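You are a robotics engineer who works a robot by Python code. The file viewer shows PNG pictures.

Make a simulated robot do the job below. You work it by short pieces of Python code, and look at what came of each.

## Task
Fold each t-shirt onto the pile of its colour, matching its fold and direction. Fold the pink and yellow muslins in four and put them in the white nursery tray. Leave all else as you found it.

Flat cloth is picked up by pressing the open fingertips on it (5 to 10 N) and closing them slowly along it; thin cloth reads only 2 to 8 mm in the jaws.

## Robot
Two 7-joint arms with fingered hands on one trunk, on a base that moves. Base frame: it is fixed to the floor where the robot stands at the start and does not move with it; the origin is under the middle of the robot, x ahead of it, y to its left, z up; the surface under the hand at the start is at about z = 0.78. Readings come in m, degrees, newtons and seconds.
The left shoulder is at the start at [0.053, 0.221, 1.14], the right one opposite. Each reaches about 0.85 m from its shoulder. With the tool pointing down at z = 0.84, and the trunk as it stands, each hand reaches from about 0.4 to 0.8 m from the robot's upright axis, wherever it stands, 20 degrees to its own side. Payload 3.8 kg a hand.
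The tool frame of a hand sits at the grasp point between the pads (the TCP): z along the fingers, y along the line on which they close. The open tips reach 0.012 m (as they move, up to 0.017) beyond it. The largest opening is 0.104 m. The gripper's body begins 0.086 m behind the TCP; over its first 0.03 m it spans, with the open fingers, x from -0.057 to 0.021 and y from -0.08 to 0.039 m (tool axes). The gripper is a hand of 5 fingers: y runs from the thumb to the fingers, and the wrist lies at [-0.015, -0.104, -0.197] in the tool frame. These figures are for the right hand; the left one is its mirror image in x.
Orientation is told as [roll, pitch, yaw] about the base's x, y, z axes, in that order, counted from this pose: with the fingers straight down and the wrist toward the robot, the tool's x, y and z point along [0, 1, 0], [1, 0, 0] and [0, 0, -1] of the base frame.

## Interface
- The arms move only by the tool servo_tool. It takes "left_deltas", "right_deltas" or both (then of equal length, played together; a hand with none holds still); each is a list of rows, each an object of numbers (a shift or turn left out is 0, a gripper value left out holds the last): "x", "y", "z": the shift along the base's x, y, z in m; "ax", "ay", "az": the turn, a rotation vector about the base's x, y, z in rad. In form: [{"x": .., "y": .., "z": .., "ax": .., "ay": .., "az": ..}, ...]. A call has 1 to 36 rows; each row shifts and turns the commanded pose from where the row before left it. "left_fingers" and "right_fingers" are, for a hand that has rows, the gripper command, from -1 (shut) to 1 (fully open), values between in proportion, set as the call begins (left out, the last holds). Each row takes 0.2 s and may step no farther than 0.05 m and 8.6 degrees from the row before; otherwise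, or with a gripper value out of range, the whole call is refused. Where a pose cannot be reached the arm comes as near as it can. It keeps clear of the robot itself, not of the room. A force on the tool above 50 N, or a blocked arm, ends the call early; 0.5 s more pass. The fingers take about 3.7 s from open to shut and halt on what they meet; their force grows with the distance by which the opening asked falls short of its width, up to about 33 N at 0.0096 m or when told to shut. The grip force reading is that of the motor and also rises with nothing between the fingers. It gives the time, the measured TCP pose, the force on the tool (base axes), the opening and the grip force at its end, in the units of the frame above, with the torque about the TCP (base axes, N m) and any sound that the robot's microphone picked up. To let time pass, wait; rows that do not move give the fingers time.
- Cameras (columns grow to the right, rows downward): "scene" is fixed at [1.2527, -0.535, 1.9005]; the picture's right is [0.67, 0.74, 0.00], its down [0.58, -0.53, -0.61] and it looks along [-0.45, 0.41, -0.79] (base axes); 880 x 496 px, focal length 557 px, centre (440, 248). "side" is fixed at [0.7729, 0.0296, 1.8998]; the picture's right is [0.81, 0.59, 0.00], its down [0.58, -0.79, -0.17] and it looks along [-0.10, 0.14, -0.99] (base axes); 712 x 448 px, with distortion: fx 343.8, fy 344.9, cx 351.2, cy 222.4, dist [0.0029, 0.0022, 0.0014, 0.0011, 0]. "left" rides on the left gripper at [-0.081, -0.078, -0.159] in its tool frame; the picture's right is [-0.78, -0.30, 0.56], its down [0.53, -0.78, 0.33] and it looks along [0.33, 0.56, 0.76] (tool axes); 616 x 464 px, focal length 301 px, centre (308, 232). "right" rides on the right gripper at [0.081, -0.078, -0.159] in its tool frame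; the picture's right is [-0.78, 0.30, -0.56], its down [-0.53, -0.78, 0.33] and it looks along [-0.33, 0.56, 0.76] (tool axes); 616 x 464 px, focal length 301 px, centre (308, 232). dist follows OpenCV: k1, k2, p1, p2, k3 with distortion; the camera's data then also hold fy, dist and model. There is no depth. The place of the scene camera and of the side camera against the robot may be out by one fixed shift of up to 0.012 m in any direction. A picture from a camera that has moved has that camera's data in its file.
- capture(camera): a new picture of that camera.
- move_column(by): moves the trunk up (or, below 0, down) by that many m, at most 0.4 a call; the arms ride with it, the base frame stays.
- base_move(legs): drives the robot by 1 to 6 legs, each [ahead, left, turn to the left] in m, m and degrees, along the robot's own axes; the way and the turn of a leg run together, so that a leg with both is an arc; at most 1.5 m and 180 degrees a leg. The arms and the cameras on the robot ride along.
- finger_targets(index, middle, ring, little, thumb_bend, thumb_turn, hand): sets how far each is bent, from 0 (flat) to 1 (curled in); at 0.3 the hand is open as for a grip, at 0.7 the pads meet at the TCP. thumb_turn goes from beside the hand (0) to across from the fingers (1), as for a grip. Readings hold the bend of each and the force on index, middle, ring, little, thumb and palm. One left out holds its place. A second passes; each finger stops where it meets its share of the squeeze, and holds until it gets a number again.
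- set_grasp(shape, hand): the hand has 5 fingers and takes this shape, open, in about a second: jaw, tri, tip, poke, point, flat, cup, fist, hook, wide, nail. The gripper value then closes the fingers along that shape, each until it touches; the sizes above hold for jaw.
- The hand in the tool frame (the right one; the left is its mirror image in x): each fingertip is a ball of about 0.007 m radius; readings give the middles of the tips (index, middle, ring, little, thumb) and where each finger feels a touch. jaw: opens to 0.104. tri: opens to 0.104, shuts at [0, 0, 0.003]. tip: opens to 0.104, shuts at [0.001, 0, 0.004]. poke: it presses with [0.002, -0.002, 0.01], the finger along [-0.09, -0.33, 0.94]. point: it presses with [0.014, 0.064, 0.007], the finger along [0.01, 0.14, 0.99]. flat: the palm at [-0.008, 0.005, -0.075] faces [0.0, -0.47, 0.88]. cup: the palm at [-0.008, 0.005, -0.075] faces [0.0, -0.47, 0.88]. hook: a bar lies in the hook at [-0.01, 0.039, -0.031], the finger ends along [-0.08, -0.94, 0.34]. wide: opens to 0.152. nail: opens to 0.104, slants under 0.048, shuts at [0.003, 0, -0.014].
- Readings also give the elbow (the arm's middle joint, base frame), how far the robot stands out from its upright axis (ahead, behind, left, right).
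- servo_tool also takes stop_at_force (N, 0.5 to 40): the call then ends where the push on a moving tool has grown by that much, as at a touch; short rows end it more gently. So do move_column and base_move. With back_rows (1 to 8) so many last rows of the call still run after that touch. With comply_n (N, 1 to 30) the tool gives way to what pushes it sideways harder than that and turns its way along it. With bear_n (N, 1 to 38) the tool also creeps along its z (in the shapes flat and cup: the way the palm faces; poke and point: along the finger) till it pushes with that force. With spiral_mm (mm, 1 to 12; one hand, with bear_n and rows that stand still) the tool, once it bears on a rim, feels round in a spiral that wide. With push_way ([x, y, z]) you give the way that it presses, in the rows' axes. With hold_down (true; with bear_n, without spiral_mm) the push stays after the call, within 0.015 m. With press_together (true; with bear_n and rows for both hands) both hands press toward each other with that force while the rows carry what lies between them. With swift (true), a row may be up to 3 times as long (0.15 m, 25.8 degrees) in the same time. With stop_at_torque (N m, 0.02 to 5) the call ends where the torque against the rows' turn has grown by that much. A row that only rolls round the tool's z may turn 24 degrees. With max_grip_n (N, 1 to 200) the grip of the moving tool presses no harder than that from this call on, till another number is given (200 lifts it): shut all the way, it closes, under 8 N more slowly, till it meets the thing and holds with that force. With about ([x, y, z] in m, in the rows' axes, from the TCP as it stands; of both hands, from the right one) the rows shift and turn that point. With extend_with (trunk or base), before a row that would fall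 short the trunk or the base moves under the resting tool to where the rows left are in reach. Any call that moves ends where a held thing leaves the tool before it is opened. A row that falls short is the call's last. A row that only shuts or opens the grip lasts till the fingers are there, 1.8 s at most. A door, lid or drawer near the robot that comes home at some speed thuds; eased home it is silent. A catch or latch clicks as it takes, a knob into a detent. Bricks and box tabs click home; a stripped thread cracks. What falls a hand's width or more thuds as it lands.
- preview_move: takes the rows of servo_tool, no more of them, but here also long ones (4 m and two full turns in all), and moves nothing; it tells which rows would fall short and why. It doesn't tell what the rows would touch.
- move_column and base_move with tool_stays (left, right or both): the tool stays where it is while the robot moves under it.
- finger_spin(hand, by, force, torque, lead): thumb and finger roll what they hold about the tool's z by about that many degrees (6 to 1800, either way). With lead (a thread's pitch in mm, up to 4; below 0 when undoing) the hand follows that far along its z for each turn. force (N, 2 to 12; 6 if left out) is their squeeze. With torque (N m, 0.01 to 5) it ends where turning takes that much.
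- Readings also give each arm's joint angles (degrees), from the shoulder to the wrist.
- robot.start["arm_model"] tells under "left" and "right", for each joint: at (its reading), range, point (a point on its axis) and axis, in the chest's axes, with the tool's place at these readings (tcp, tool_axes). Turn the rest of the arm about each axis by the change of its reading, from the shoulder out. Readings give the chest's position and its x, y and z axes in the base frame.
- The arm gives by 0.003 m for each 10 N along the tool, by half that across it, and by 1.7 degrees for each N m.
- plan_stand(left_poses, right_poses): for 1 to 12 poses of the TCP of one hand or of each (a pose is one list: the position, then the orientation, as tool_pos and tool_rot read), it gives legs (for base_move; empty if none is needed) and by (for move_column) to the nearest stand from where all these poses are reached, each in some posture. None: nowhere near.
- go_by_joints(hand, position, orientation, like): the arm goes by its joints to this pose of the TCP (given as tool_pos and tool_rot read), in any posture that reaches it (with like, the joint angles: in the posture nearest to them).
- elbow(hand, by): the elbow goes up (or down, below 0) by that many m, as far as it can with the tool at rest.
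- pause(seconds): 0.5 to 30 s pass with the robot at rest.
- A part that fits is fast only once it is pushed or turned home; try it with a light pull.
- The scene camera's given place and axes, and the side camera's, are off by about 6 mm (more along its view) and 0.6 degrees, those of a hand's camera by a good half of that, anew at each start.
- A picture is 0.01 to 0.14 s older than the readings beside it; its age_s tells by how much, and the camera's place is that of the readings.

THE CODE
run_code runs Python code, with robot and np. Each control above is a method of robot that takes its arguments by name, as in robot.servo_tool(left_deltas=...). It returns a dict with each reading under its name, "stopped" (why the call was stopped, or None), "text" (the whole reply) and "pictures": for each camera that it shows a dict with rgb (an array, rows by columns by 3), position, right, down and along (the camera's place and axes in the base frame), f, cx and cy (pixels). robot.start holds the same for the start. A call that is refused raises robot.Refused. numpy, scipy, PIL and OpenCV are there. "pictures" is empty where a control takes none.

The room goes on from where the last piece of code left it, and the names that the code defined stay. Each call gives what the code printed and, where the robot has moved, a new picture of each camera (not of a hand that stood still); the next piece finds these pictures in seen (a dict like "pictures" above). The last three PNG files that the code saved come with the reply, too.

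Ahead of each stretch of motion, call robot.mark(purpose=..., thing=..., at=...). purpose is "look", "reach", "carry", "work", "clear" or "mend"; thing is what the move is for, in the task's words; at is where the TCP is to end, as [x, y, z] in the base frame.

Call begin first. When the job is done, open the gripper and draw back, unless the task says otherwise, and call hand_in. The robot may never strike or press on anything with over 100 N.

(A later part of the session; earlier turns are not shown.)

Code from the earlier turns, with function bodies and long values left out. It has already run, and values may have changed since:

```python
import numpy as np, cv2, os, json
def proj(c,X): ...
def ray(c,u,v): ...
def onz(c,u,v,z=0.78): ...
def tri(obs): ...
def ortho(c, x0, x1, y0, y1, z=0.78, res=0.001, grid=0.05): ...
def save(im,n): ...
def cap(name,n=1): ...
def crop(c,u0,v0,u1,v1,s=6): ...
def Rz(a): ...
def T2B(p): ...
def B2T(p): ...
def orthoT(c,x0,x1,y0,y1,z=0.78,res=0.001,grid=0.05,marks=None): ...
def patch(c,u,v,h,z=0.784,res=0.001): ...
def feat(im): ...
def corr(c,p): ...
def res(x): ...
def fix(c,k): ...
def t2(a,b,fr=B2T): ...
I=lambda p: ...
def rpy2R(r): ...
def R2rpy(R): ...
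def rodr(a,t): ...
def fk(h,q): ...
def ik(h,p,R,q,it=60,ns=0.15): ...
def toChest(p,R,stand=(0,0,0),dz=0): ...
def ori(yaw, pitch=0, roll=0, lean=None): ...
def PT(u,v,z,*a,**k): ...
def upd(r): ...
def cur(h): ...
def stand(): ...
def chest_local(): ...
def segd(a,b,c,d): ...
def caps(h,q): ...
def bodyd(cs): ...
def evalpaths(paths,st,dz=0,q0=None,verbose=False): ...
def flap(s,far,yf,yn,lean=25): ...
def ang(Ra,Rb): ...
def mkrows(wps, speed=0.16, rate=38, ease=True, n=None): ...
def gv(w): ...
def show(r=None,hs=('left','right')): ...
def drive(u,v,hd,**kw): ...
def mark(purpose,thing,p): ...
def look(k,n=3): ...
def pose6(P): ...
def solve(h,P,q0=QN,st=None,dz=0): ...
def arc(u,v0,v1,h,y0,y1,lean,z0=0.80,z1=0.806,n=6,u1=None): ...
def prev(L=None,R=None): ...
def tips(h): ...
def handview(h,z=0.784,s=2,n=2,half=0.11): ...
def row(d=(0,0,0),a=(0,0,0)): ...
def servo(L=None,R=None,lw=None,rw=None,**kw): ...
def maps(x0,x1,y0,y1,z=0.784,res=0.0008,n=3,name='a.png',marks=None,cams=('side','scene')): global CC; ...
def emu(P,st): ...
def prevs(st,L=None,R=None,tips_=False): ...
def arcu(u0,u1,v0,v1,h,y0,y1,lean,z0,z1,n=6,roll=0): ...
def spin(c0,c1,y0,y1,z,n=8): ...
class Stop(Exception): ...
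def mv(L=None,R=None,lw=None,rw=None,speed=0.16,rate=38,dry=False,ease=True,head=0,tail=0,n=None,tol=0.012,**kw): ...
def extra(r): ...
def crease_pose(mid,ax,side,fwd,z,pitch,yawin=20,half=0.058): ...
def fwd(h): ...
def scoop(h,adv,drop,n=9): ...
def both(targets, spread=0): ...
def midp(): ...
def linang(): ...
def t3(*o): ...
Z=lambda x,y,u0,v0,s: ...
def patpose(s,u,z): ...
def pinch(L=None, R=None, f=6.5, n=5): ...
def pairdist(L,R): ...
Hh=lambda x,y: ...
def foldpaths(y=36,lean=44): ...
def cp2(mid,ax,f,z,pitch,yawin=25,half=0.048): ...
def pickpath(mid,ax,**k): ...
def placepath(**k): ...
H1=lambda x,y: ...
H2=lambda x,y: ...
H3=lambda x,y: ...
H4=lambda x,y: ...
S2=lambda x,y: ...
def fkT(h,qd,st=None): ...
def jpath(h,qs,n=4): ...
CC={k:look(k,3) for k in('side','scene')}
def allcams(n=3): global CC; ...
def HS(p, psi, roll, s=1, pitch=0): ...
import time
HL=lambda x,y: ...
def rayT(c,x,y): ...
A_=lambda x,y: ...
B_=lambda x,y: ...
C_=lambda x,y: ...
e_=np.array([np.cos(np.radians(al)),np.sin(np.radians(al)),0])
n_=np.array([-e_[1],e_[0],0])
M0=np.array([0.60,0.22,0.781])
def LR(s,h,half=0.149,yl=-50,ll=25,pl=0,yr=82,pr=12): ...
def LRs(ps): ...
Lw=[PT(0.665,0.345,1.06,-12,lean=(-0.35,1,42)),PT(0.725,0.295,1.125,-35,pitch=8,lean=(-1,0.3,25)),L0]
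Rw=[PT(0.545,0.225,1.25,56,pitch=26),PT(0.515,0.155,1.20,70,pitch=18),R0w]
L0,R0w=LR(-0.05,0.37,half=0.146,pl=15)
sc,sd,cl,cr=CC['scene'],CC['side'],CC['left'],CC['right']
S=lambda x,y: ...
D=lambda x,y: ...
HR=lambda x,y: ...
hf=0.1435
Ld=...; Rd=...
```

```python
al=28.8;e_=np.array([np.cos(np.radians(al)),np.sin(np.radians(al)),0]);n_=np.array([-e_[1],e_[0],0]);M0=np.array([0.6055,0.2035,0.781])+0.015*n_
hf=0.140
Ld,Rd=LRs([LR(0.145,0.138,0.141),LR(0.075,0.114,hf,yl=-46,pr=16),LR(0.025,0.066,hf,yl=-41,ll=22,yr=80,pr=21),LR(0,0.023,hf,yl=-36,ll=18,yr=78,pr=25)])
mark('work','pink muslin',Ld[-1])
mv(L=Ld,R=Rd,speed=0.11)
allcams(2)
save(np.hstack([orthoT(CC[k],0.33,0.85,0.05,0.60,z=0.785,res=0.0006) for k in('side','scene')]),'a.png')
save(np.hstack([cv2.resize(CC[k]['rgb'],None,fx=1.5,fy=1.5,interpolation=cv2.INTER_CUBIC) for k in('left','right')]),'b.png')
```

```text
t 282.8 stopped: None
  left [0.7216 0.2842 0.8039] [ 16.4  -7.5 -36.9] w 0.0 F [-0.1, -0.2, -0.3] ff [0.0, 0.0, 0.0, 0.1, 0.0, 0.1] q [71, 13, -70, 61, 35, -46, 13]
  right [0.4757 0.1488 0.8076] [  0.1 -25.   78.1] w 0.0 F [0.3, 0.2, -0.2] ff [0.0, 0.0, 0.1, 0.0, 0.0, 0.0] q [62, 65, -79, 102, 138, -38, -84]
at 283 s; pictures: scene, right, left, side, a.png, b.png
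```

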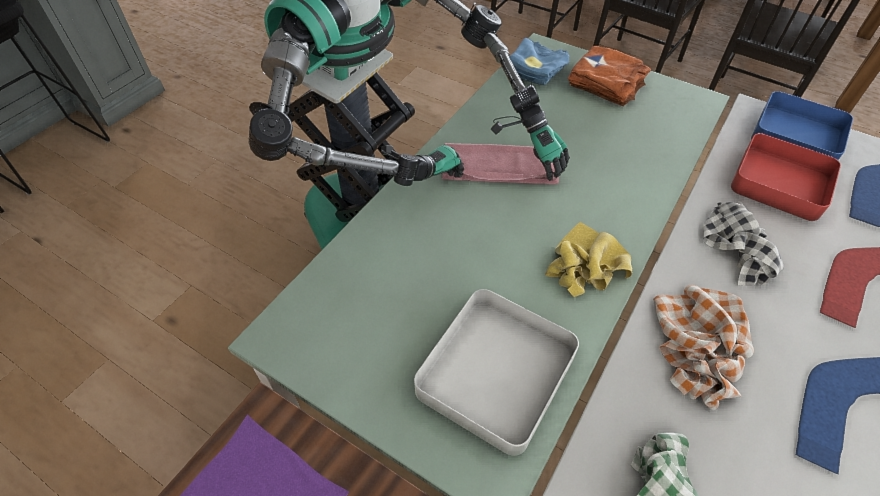

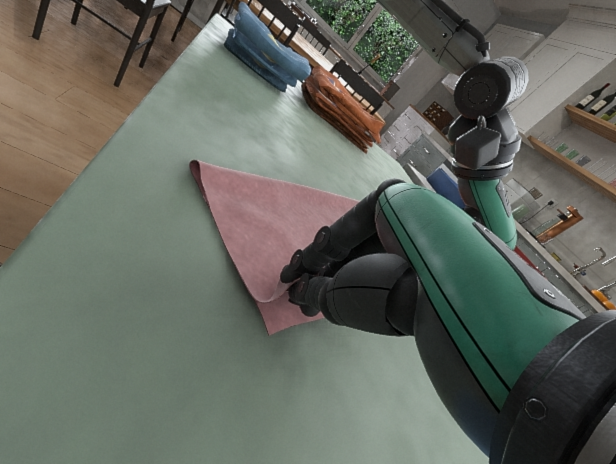

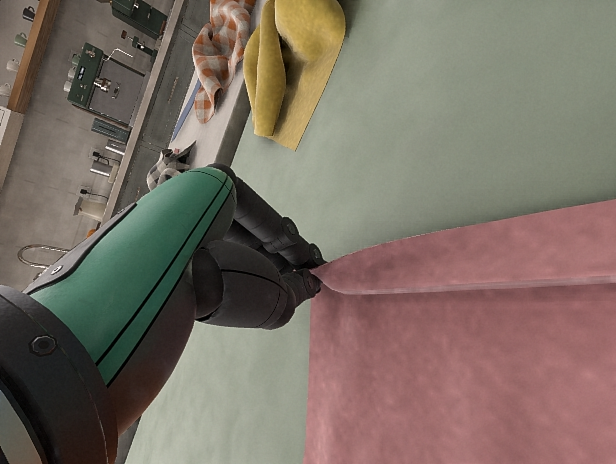

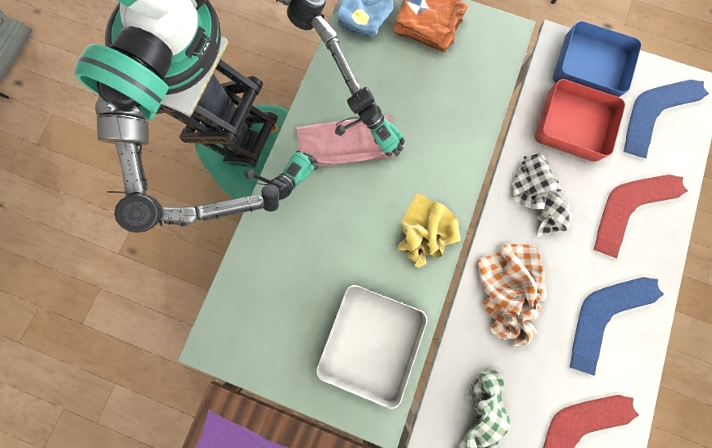

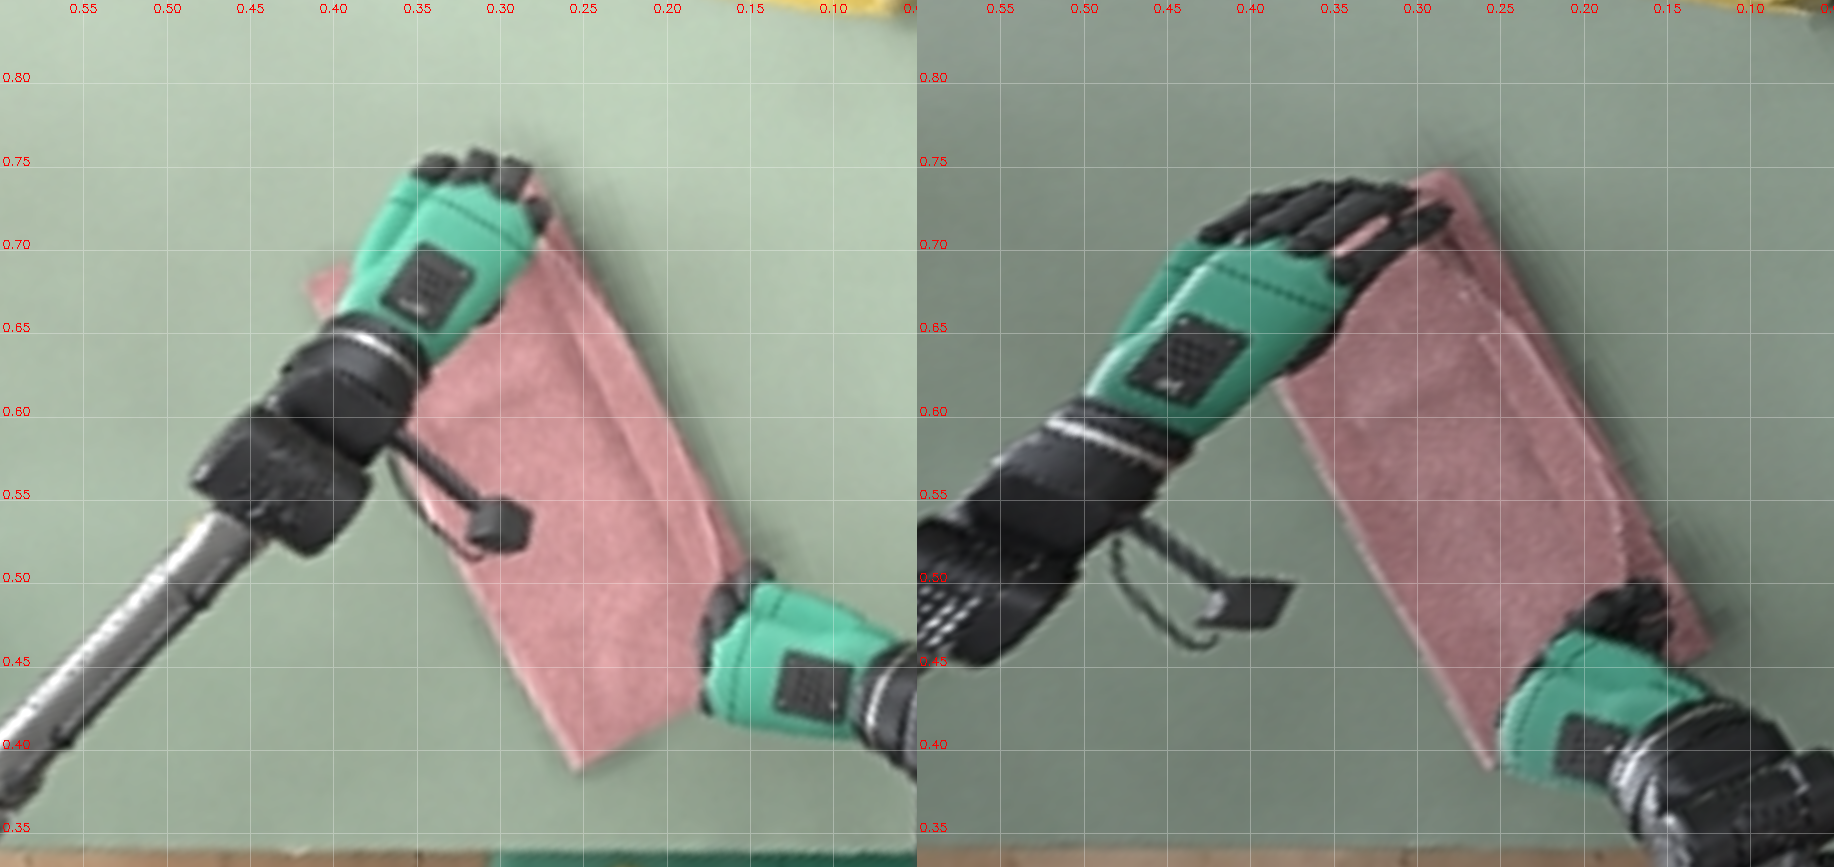

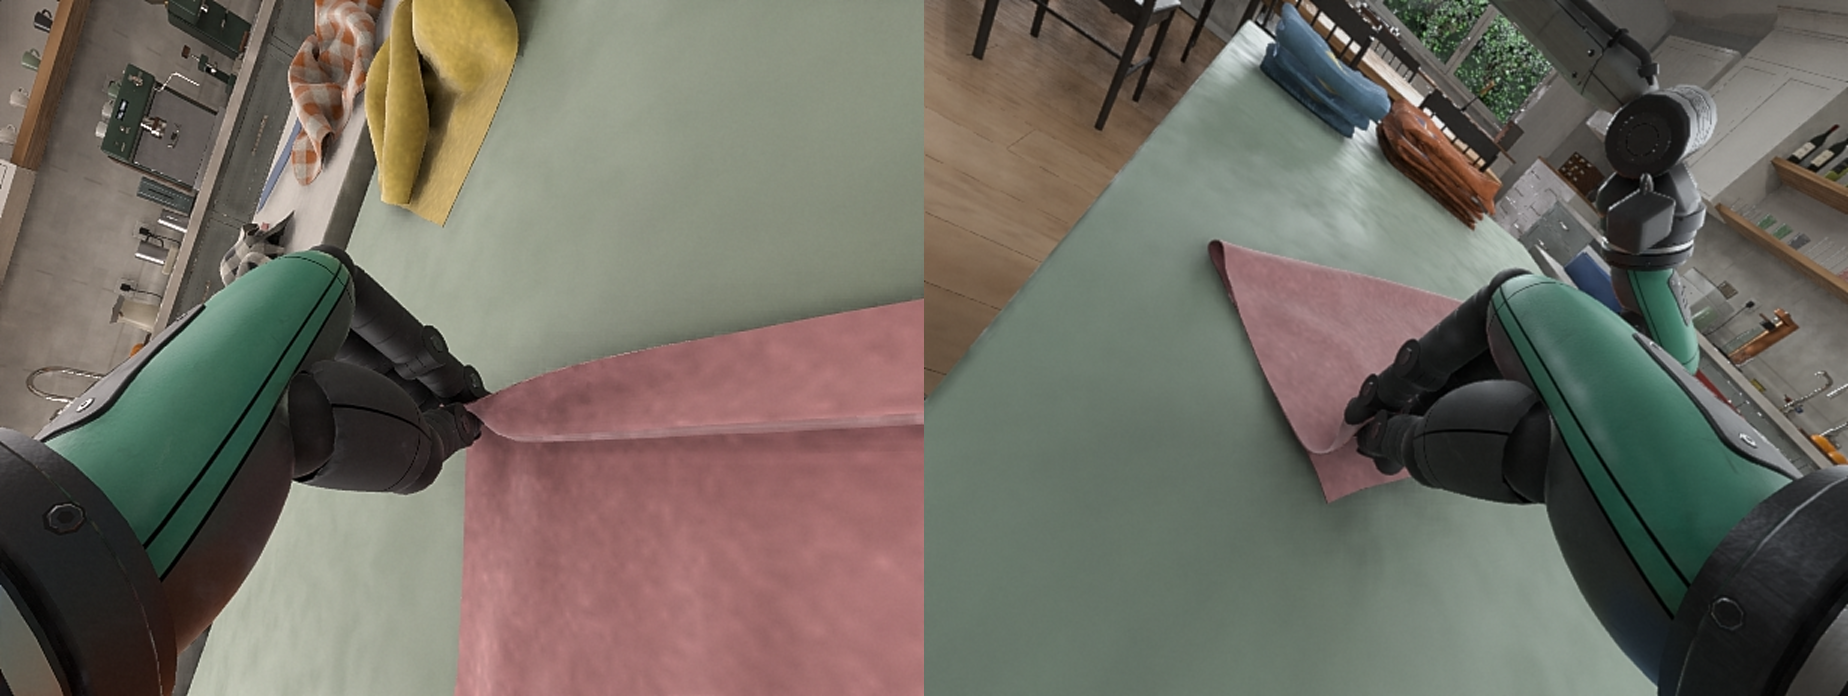

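```python
sc,sd,cl,cr=CC['scene'],CC['side'],CC['left'],CC['right']
save(crop(cl,300,180,616,380,5),'a.png');save(crop(sc,430,130,570,195,12),'b.png');save(crop(cr,170,140,400,350,5),'c.png')
Mb=np.array([0.6055,0.2035,0.781])
def enh(X): return np.array([(X-Mb)@e_,(X-Mb)@n_,X[2]-0.781]).round(3)
for h in('left','right'):print(h,enh(cur(h)[0]))
print(enh(B2T(cl['position'])),enh(B2T(sc['position'])))
for xy in((420,291),(520,286),(610,281)):
    p,d=rayT(cl,*xy);print([enh(p+d*(0.781+h-p[2])/d[2]).tolist() for h in(0.01,0.02,0.03)])
for xy in((420,238),(520,214),(610,200)):
    p,d=rayT(cl,*xy);print('outer',[enh(p+d*(0.781+h-p[2])/d[2]).tolist() for h in(0.002,0.02)])
```

```text
left [0.141 0.015 0.023]
right [-0.14   0.015  0.027]
[-0.007  0.051  0.139] [-0.102 -1.138  1.122]
[[0.074, 0.023, 0.01], [0.068, 0.026, 0.02], [0.062, 0.028, 0.03]]
[[0.033, 0.025, 0.01], [0.03, 0.027, 0.02], [0.027, 0.029, 0.03]]
[[0.009, 0.026, 0.01], [0.008, 0.028, 0.02], [0.007, 0.03, 0.03]]
outer [[0.078, -0.006, 0.002], [0.067, 0.001, 0.02]]
outer [[0.031, -0.006, 0.002], [0.026, 0.001, 0.02]]
outer [[0.005, -0.003, 0.002], [0.003, 0.004, 0.02]]
at 283 s; pictures: a.png, b.png, c.png
```

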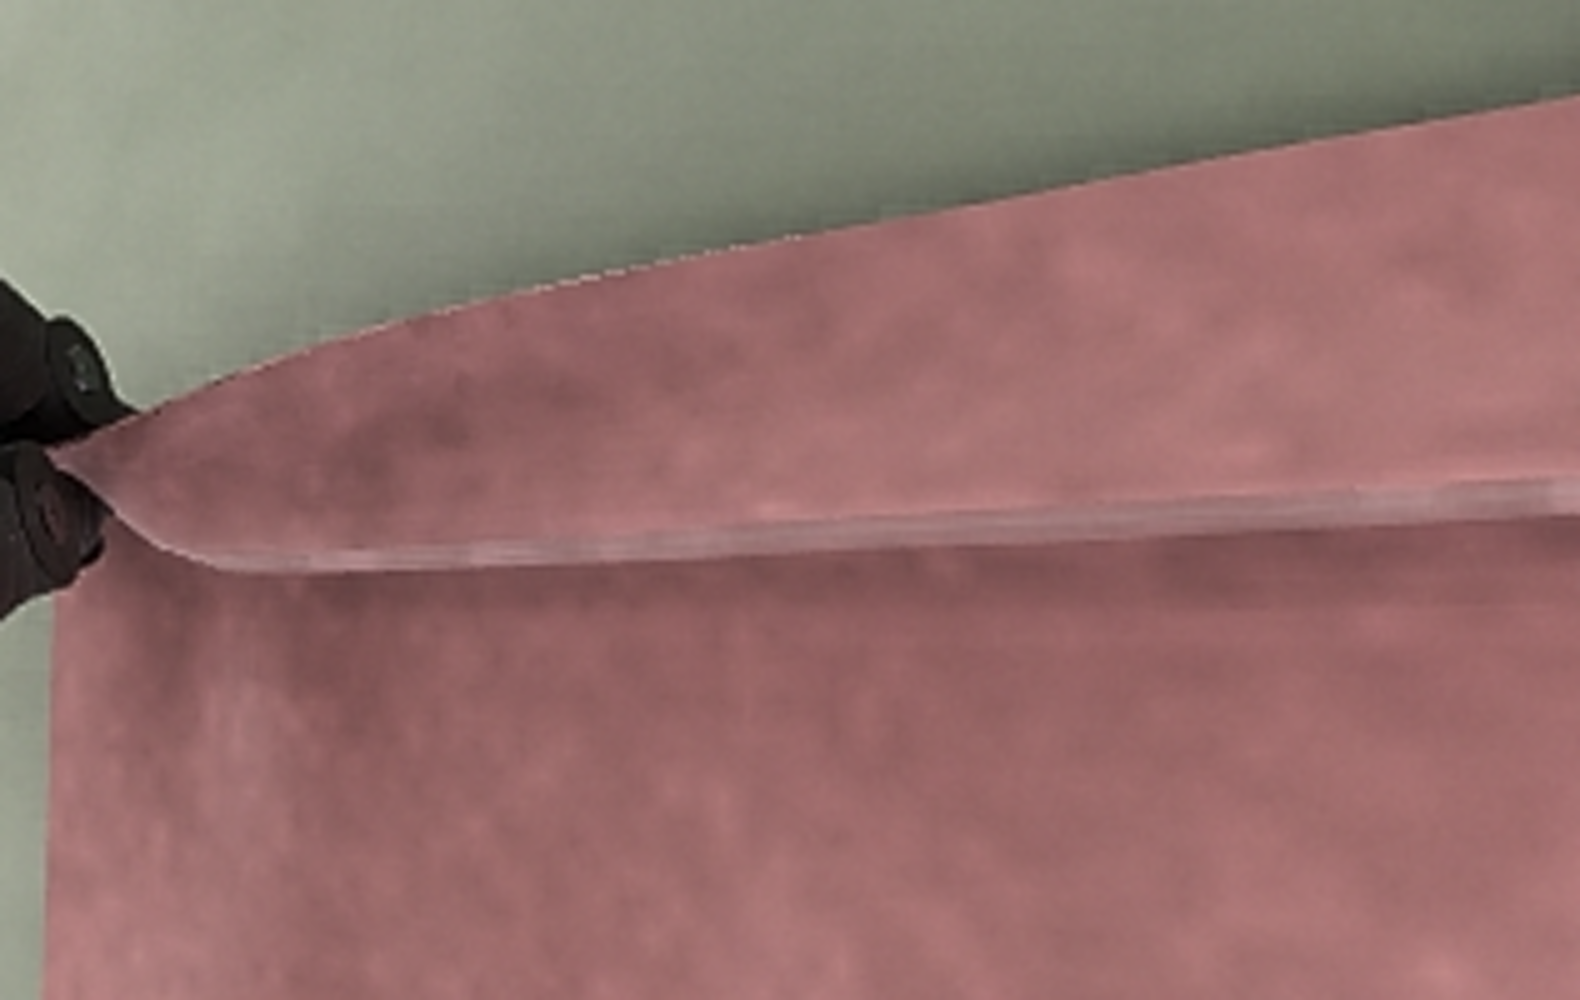

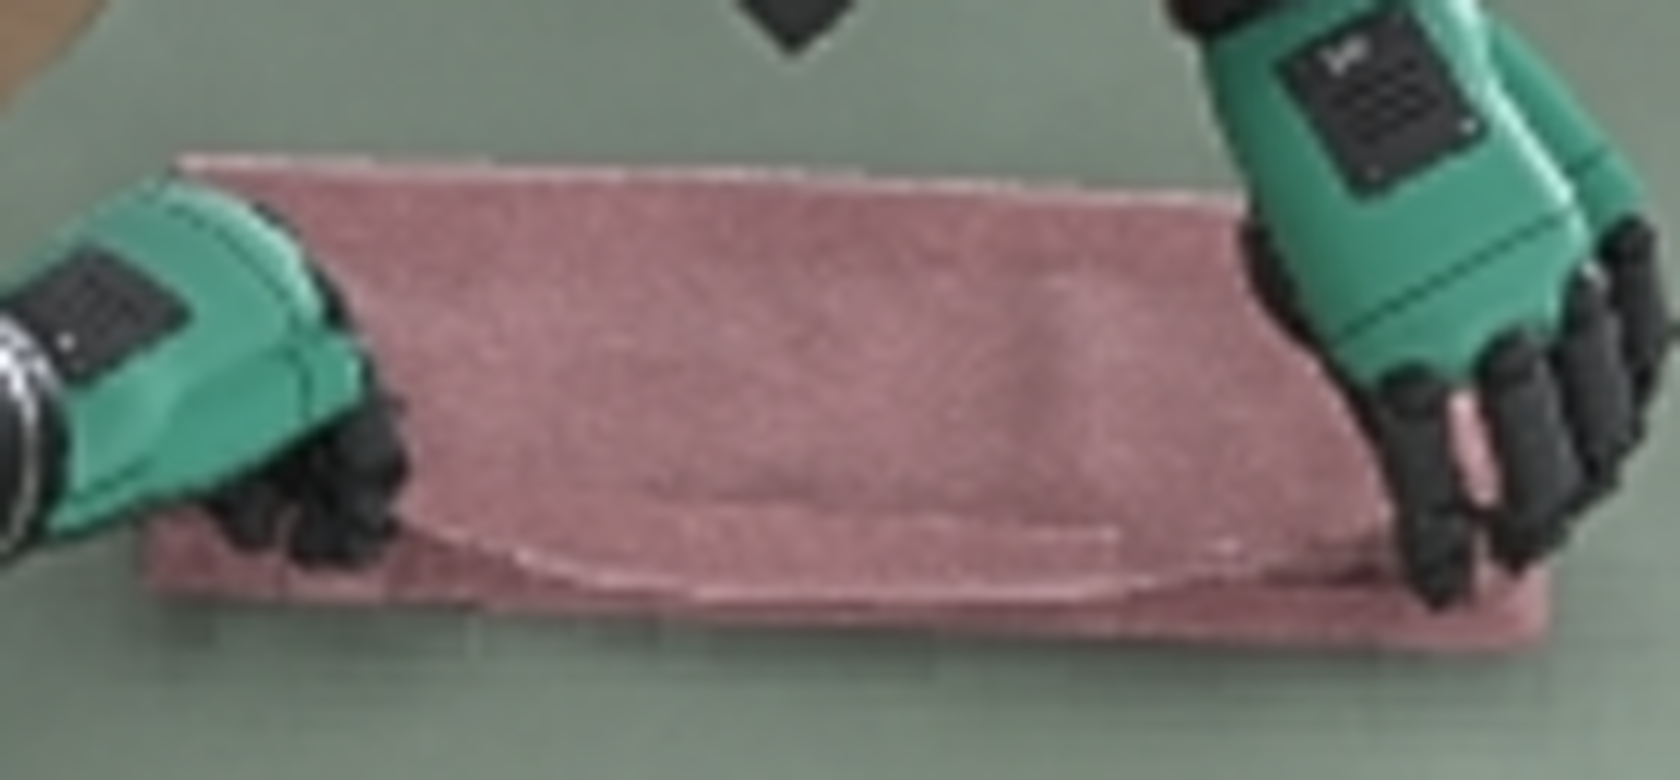

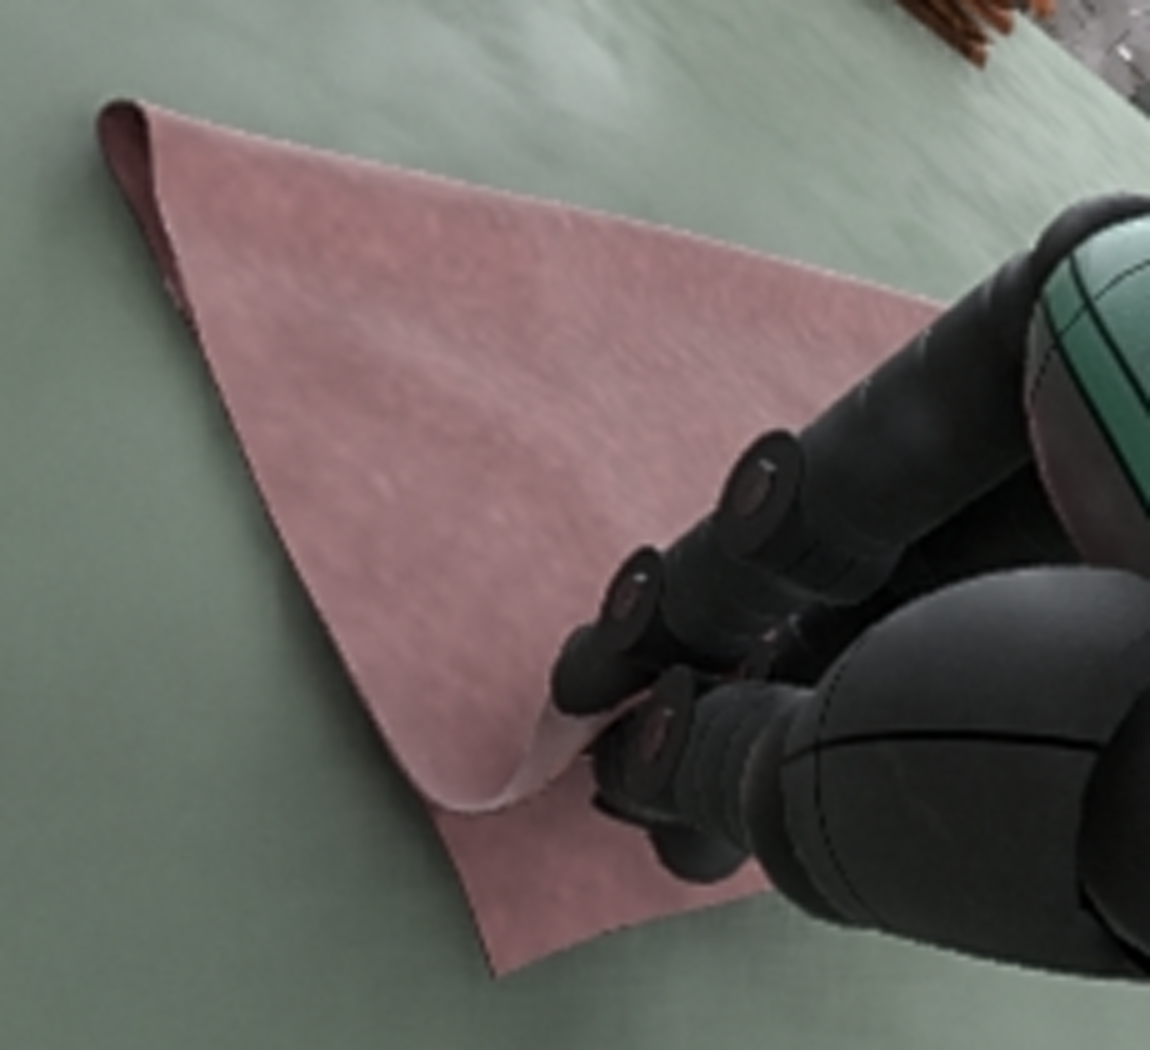

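```python
def ENH(e,n,z,yaw,**k):
    p=Mb+e*e_+n*n_;return PT(p[0],p[1],z,yaw,**k)
pl,Rl=cur('left');pr,Rr=cur('right')
Lw=[(pl+[0,0,0.002]-0.003*n_,Rl),(pl+[0,0,0.03]-0.006*n_,Rl),ENH(0.08,0.07,0.85,-24,lean=(-1,-0.5,8)),ENH(0.002,0.12,0.822,al-40)]
Rw=[(pr+[0,0,0.005]-0.003*n_,Rr),(pr+[0,0,0.03]-0.014*n_,Rr),ENH(-0.08,0.0,0.852,73,pitch=12),ENH(0.002,0.028,0.826,al+40)]
rows,poses=mkrows({'left':[cur('left')]+Lw,'right':[cur('right')]+Rw},0.16,38);print(evalpaths(poses,stand()))
mark('clear','pink muslin',Lw[1])
mv(L=Lw[:2],R=Rw[:2],lw=0.033,rw=0.033,speed=0.06,head=1)
allcams(2)
save(np.hstack([orthoT(CC[k],0.33,0.85,0.05,0.50,z=0.785,res=0.0006) for k in('side','scene')]),'a.png')
save(np.hstack([cv2.resize(CC[k]['rgb'],None,fx=1.5,fy=1.5,interpolation=cv2.INTER_CUBIC) for k in('left','right')]),'b.png')
```

```text
{'mg': 35, 'er': np.float64(0.0), 'body': np.float64(0.221), 'arms': np.float64(0.018), 'elb': np.float64(0.98)}
t 285.1 stopped: None
  left [0.725  0.2796 0.8338] [ 16.4  -7.6 -36.9] w 0.0344 F [0.2, -0.1, -0.3] ff [0.0, 0.0, 0.0, 0.1, 0.1, 0.0] q [73, 13, -69, 62, 36, -49, 12]
  right [0.4818 0.1372 0.8381] [  0.1 -25.   78.1] w 0.0336 F [0.0, 0.3, 0.0] ff [0.0, 0.0, 0.0, 0.1, 0.1, 0.0] q [65, 67, -77, 103, 137, -41, -80]
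at 285 s; pictures: scene, right, left, side, a.png, b.png
```

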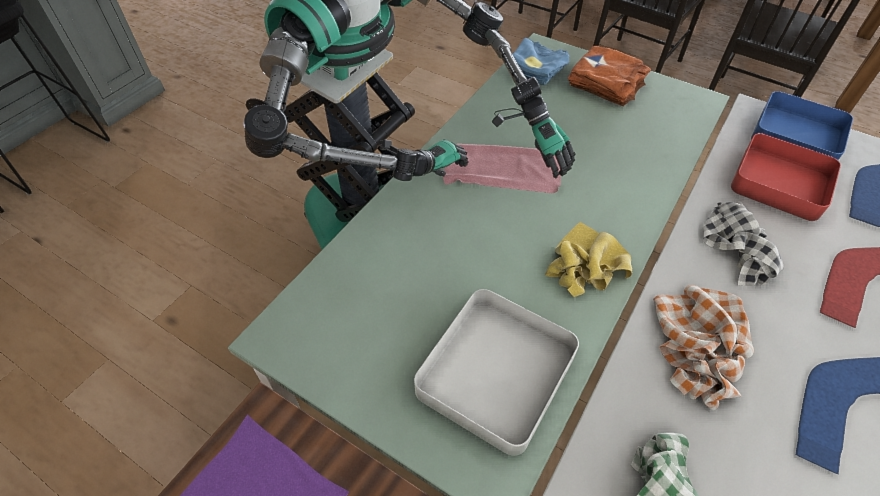

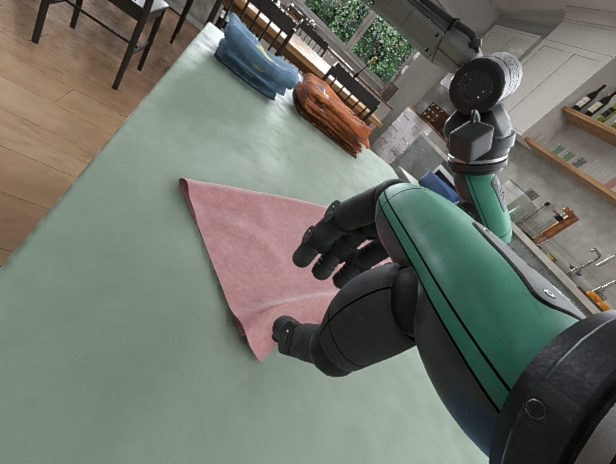

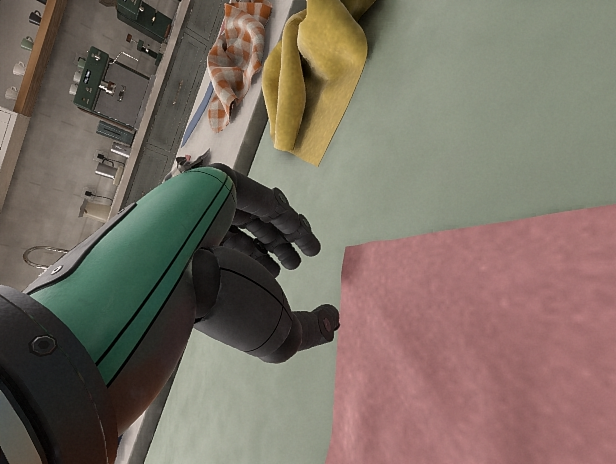

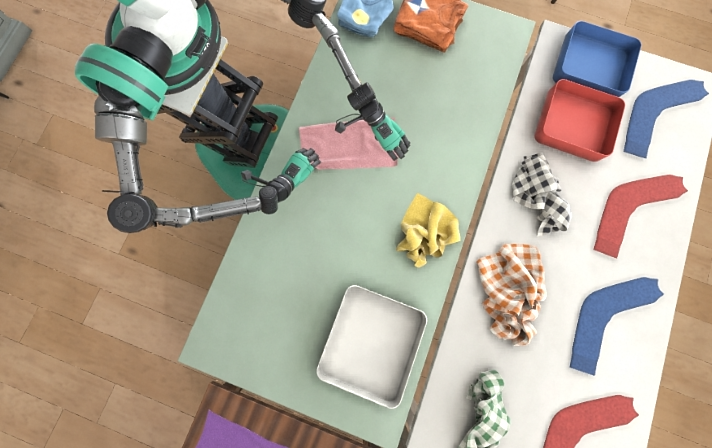

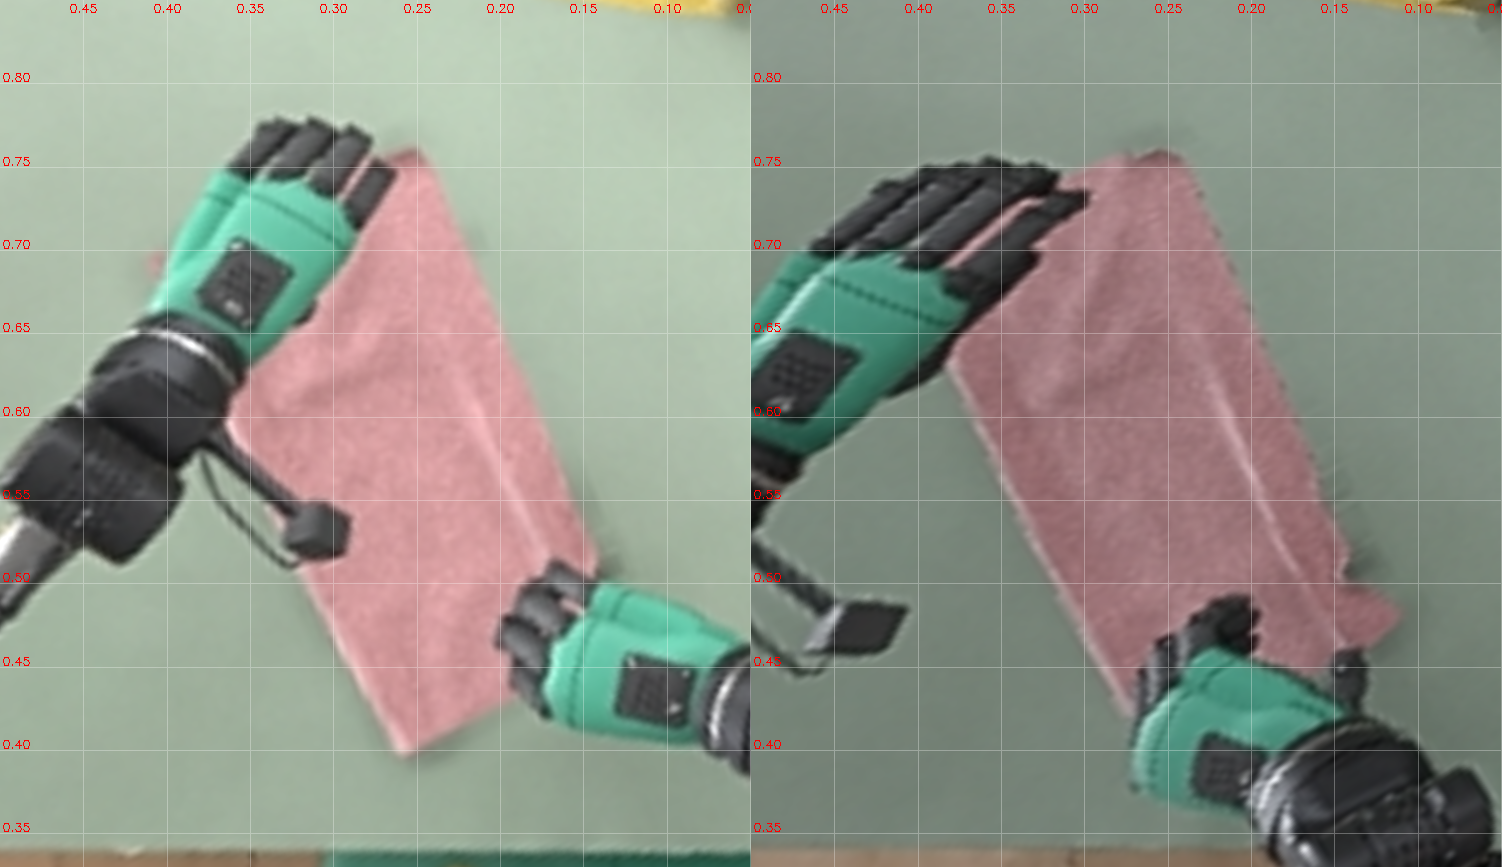

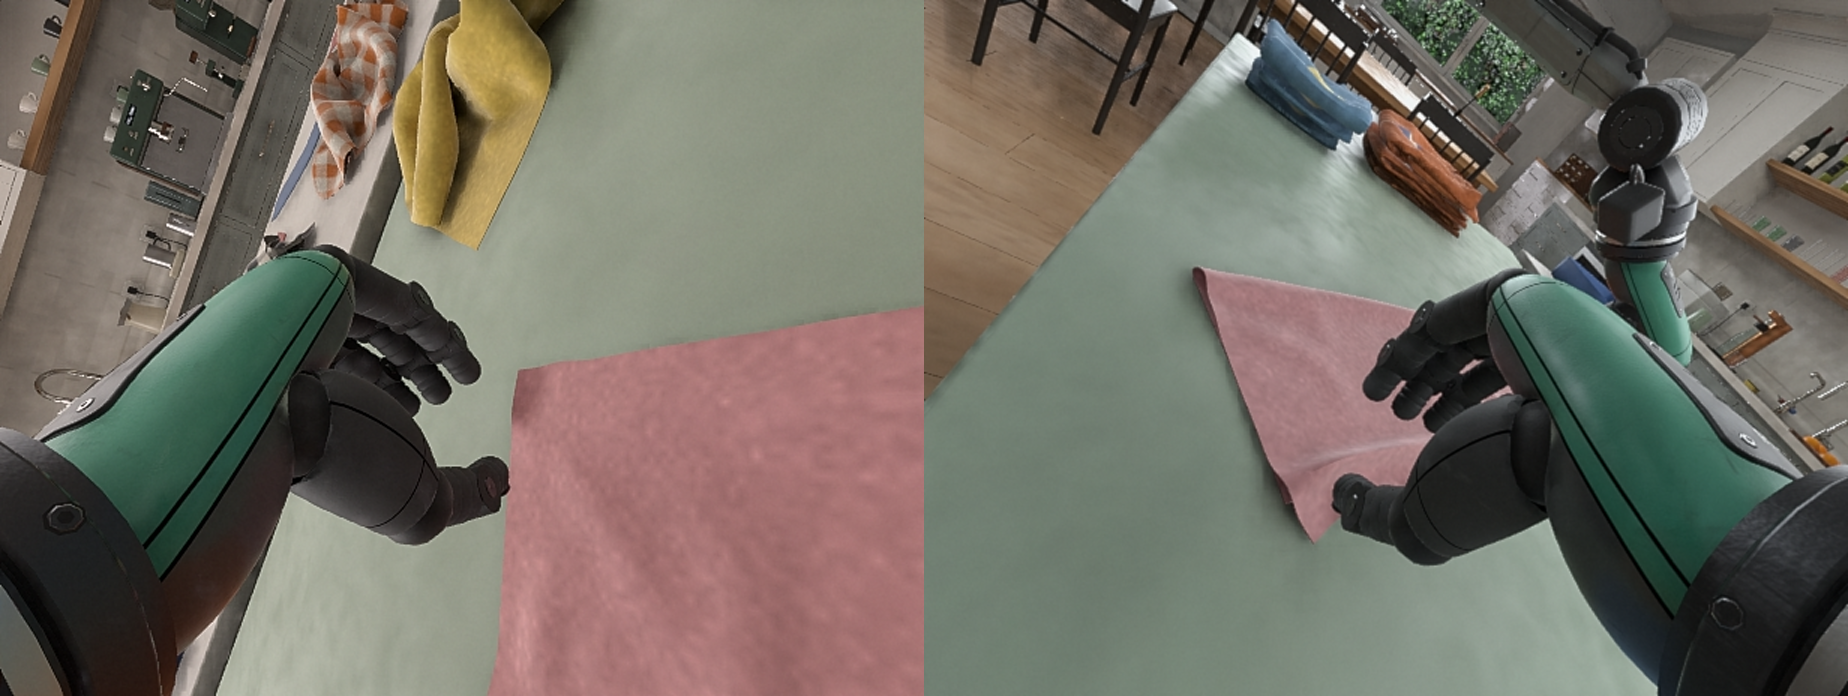

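```python
sc,sd,cl,cr=CC['scene'],CC['side'],CC['left'],CC['right']
save(crop(cr,170,160,370,380,5),'a.png');save(crop(sc,430,130,570,205,12),'b.png')
def en(c,x,y,z=0.783): return enh(B2T(onz(c,x,y,z)))
print('lower near',en(cr,364/1.5,503/1.5,0.788),'upper near',en(cr,(1314-924)/1.5,542/1.5,0.789),'crease near',en(cr,(1195-924)/1.5,270/1.5,0.794))
print('upper far',en(cl,518/1.5,369/1.5,0.785),en(cl,518/1.5,369/1.5,0.79),'edge',en(cl,600,207,0.785),en(cl,329,460,0.785))
def orthoE(c,e0,e1,n0,n1,z,res=0.0005):
    es=np.arange(e1,e0,-res);ns=np.arange(n1,n0,-res);E,N=np.meshgrid(es,ns,indexing='ij')
    P=Mb[None,None,:]+E[...,None]*e_+N[...,None]*n_;P[...,2]=z
    uv=proj(c,T2B(P)).astype(np.float32);im=cv2.remap(np.ascontiguousarray(c['rgb']),uv[...,0],uv[...,1],cv2.INTER_CUBIC);ov=im.copy()
    ge=np.arange(np.ceil(e0/0.05)*0.05,e1,0.05);gn=np.arange(np.ceil(n0/0.05)*0.05,n1,0.05)
    for x in ge: r=int(round((e1-x)/res));cv2.line(ov,(0,r),(im.shape[1],r),(255,255,255),1)
    for x in gn: r=int(round((n1-x)/res));cv2.line(ov,(r,0),(r,im.shape[0]),(255,255,255),1)
    im=cv2.addWeighted(ov,0.3,im,0.7,0)
    for x in ge: cv2.putText(im,'%.2f'%x,(2,int(round((e1-x)/res))-2),0,0.4,(255,0,0),1)
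    for x in gn: cv2.putText(im,'%.2f'%x,(int(round((n1-x)/res))-14,12),0,0.4,(255,0,0),1)
    return im
def mapsE(name='c.png',z=0.785,n0=-0.07,n1=0.19,cams=('side','scene')): save(np.hstack([orthoE(CC[k],-0.21,0.21,n0,n1,z) for k in cams]),name)
mapsE()
```

```text
lower near [-0.156 -0.003  0.007] upper near [-0.152 -0.023  0.008] crease near [-0.157  0.135  0.013]
upper far [ 0.163 -0.032  0.004] [ 0.158 -0.03   0.009] edge [ 0.011 -0.018  0.004] [0.172 0.117 0.004]
at 285 s; pictures: a.png, b.png, c.png
```

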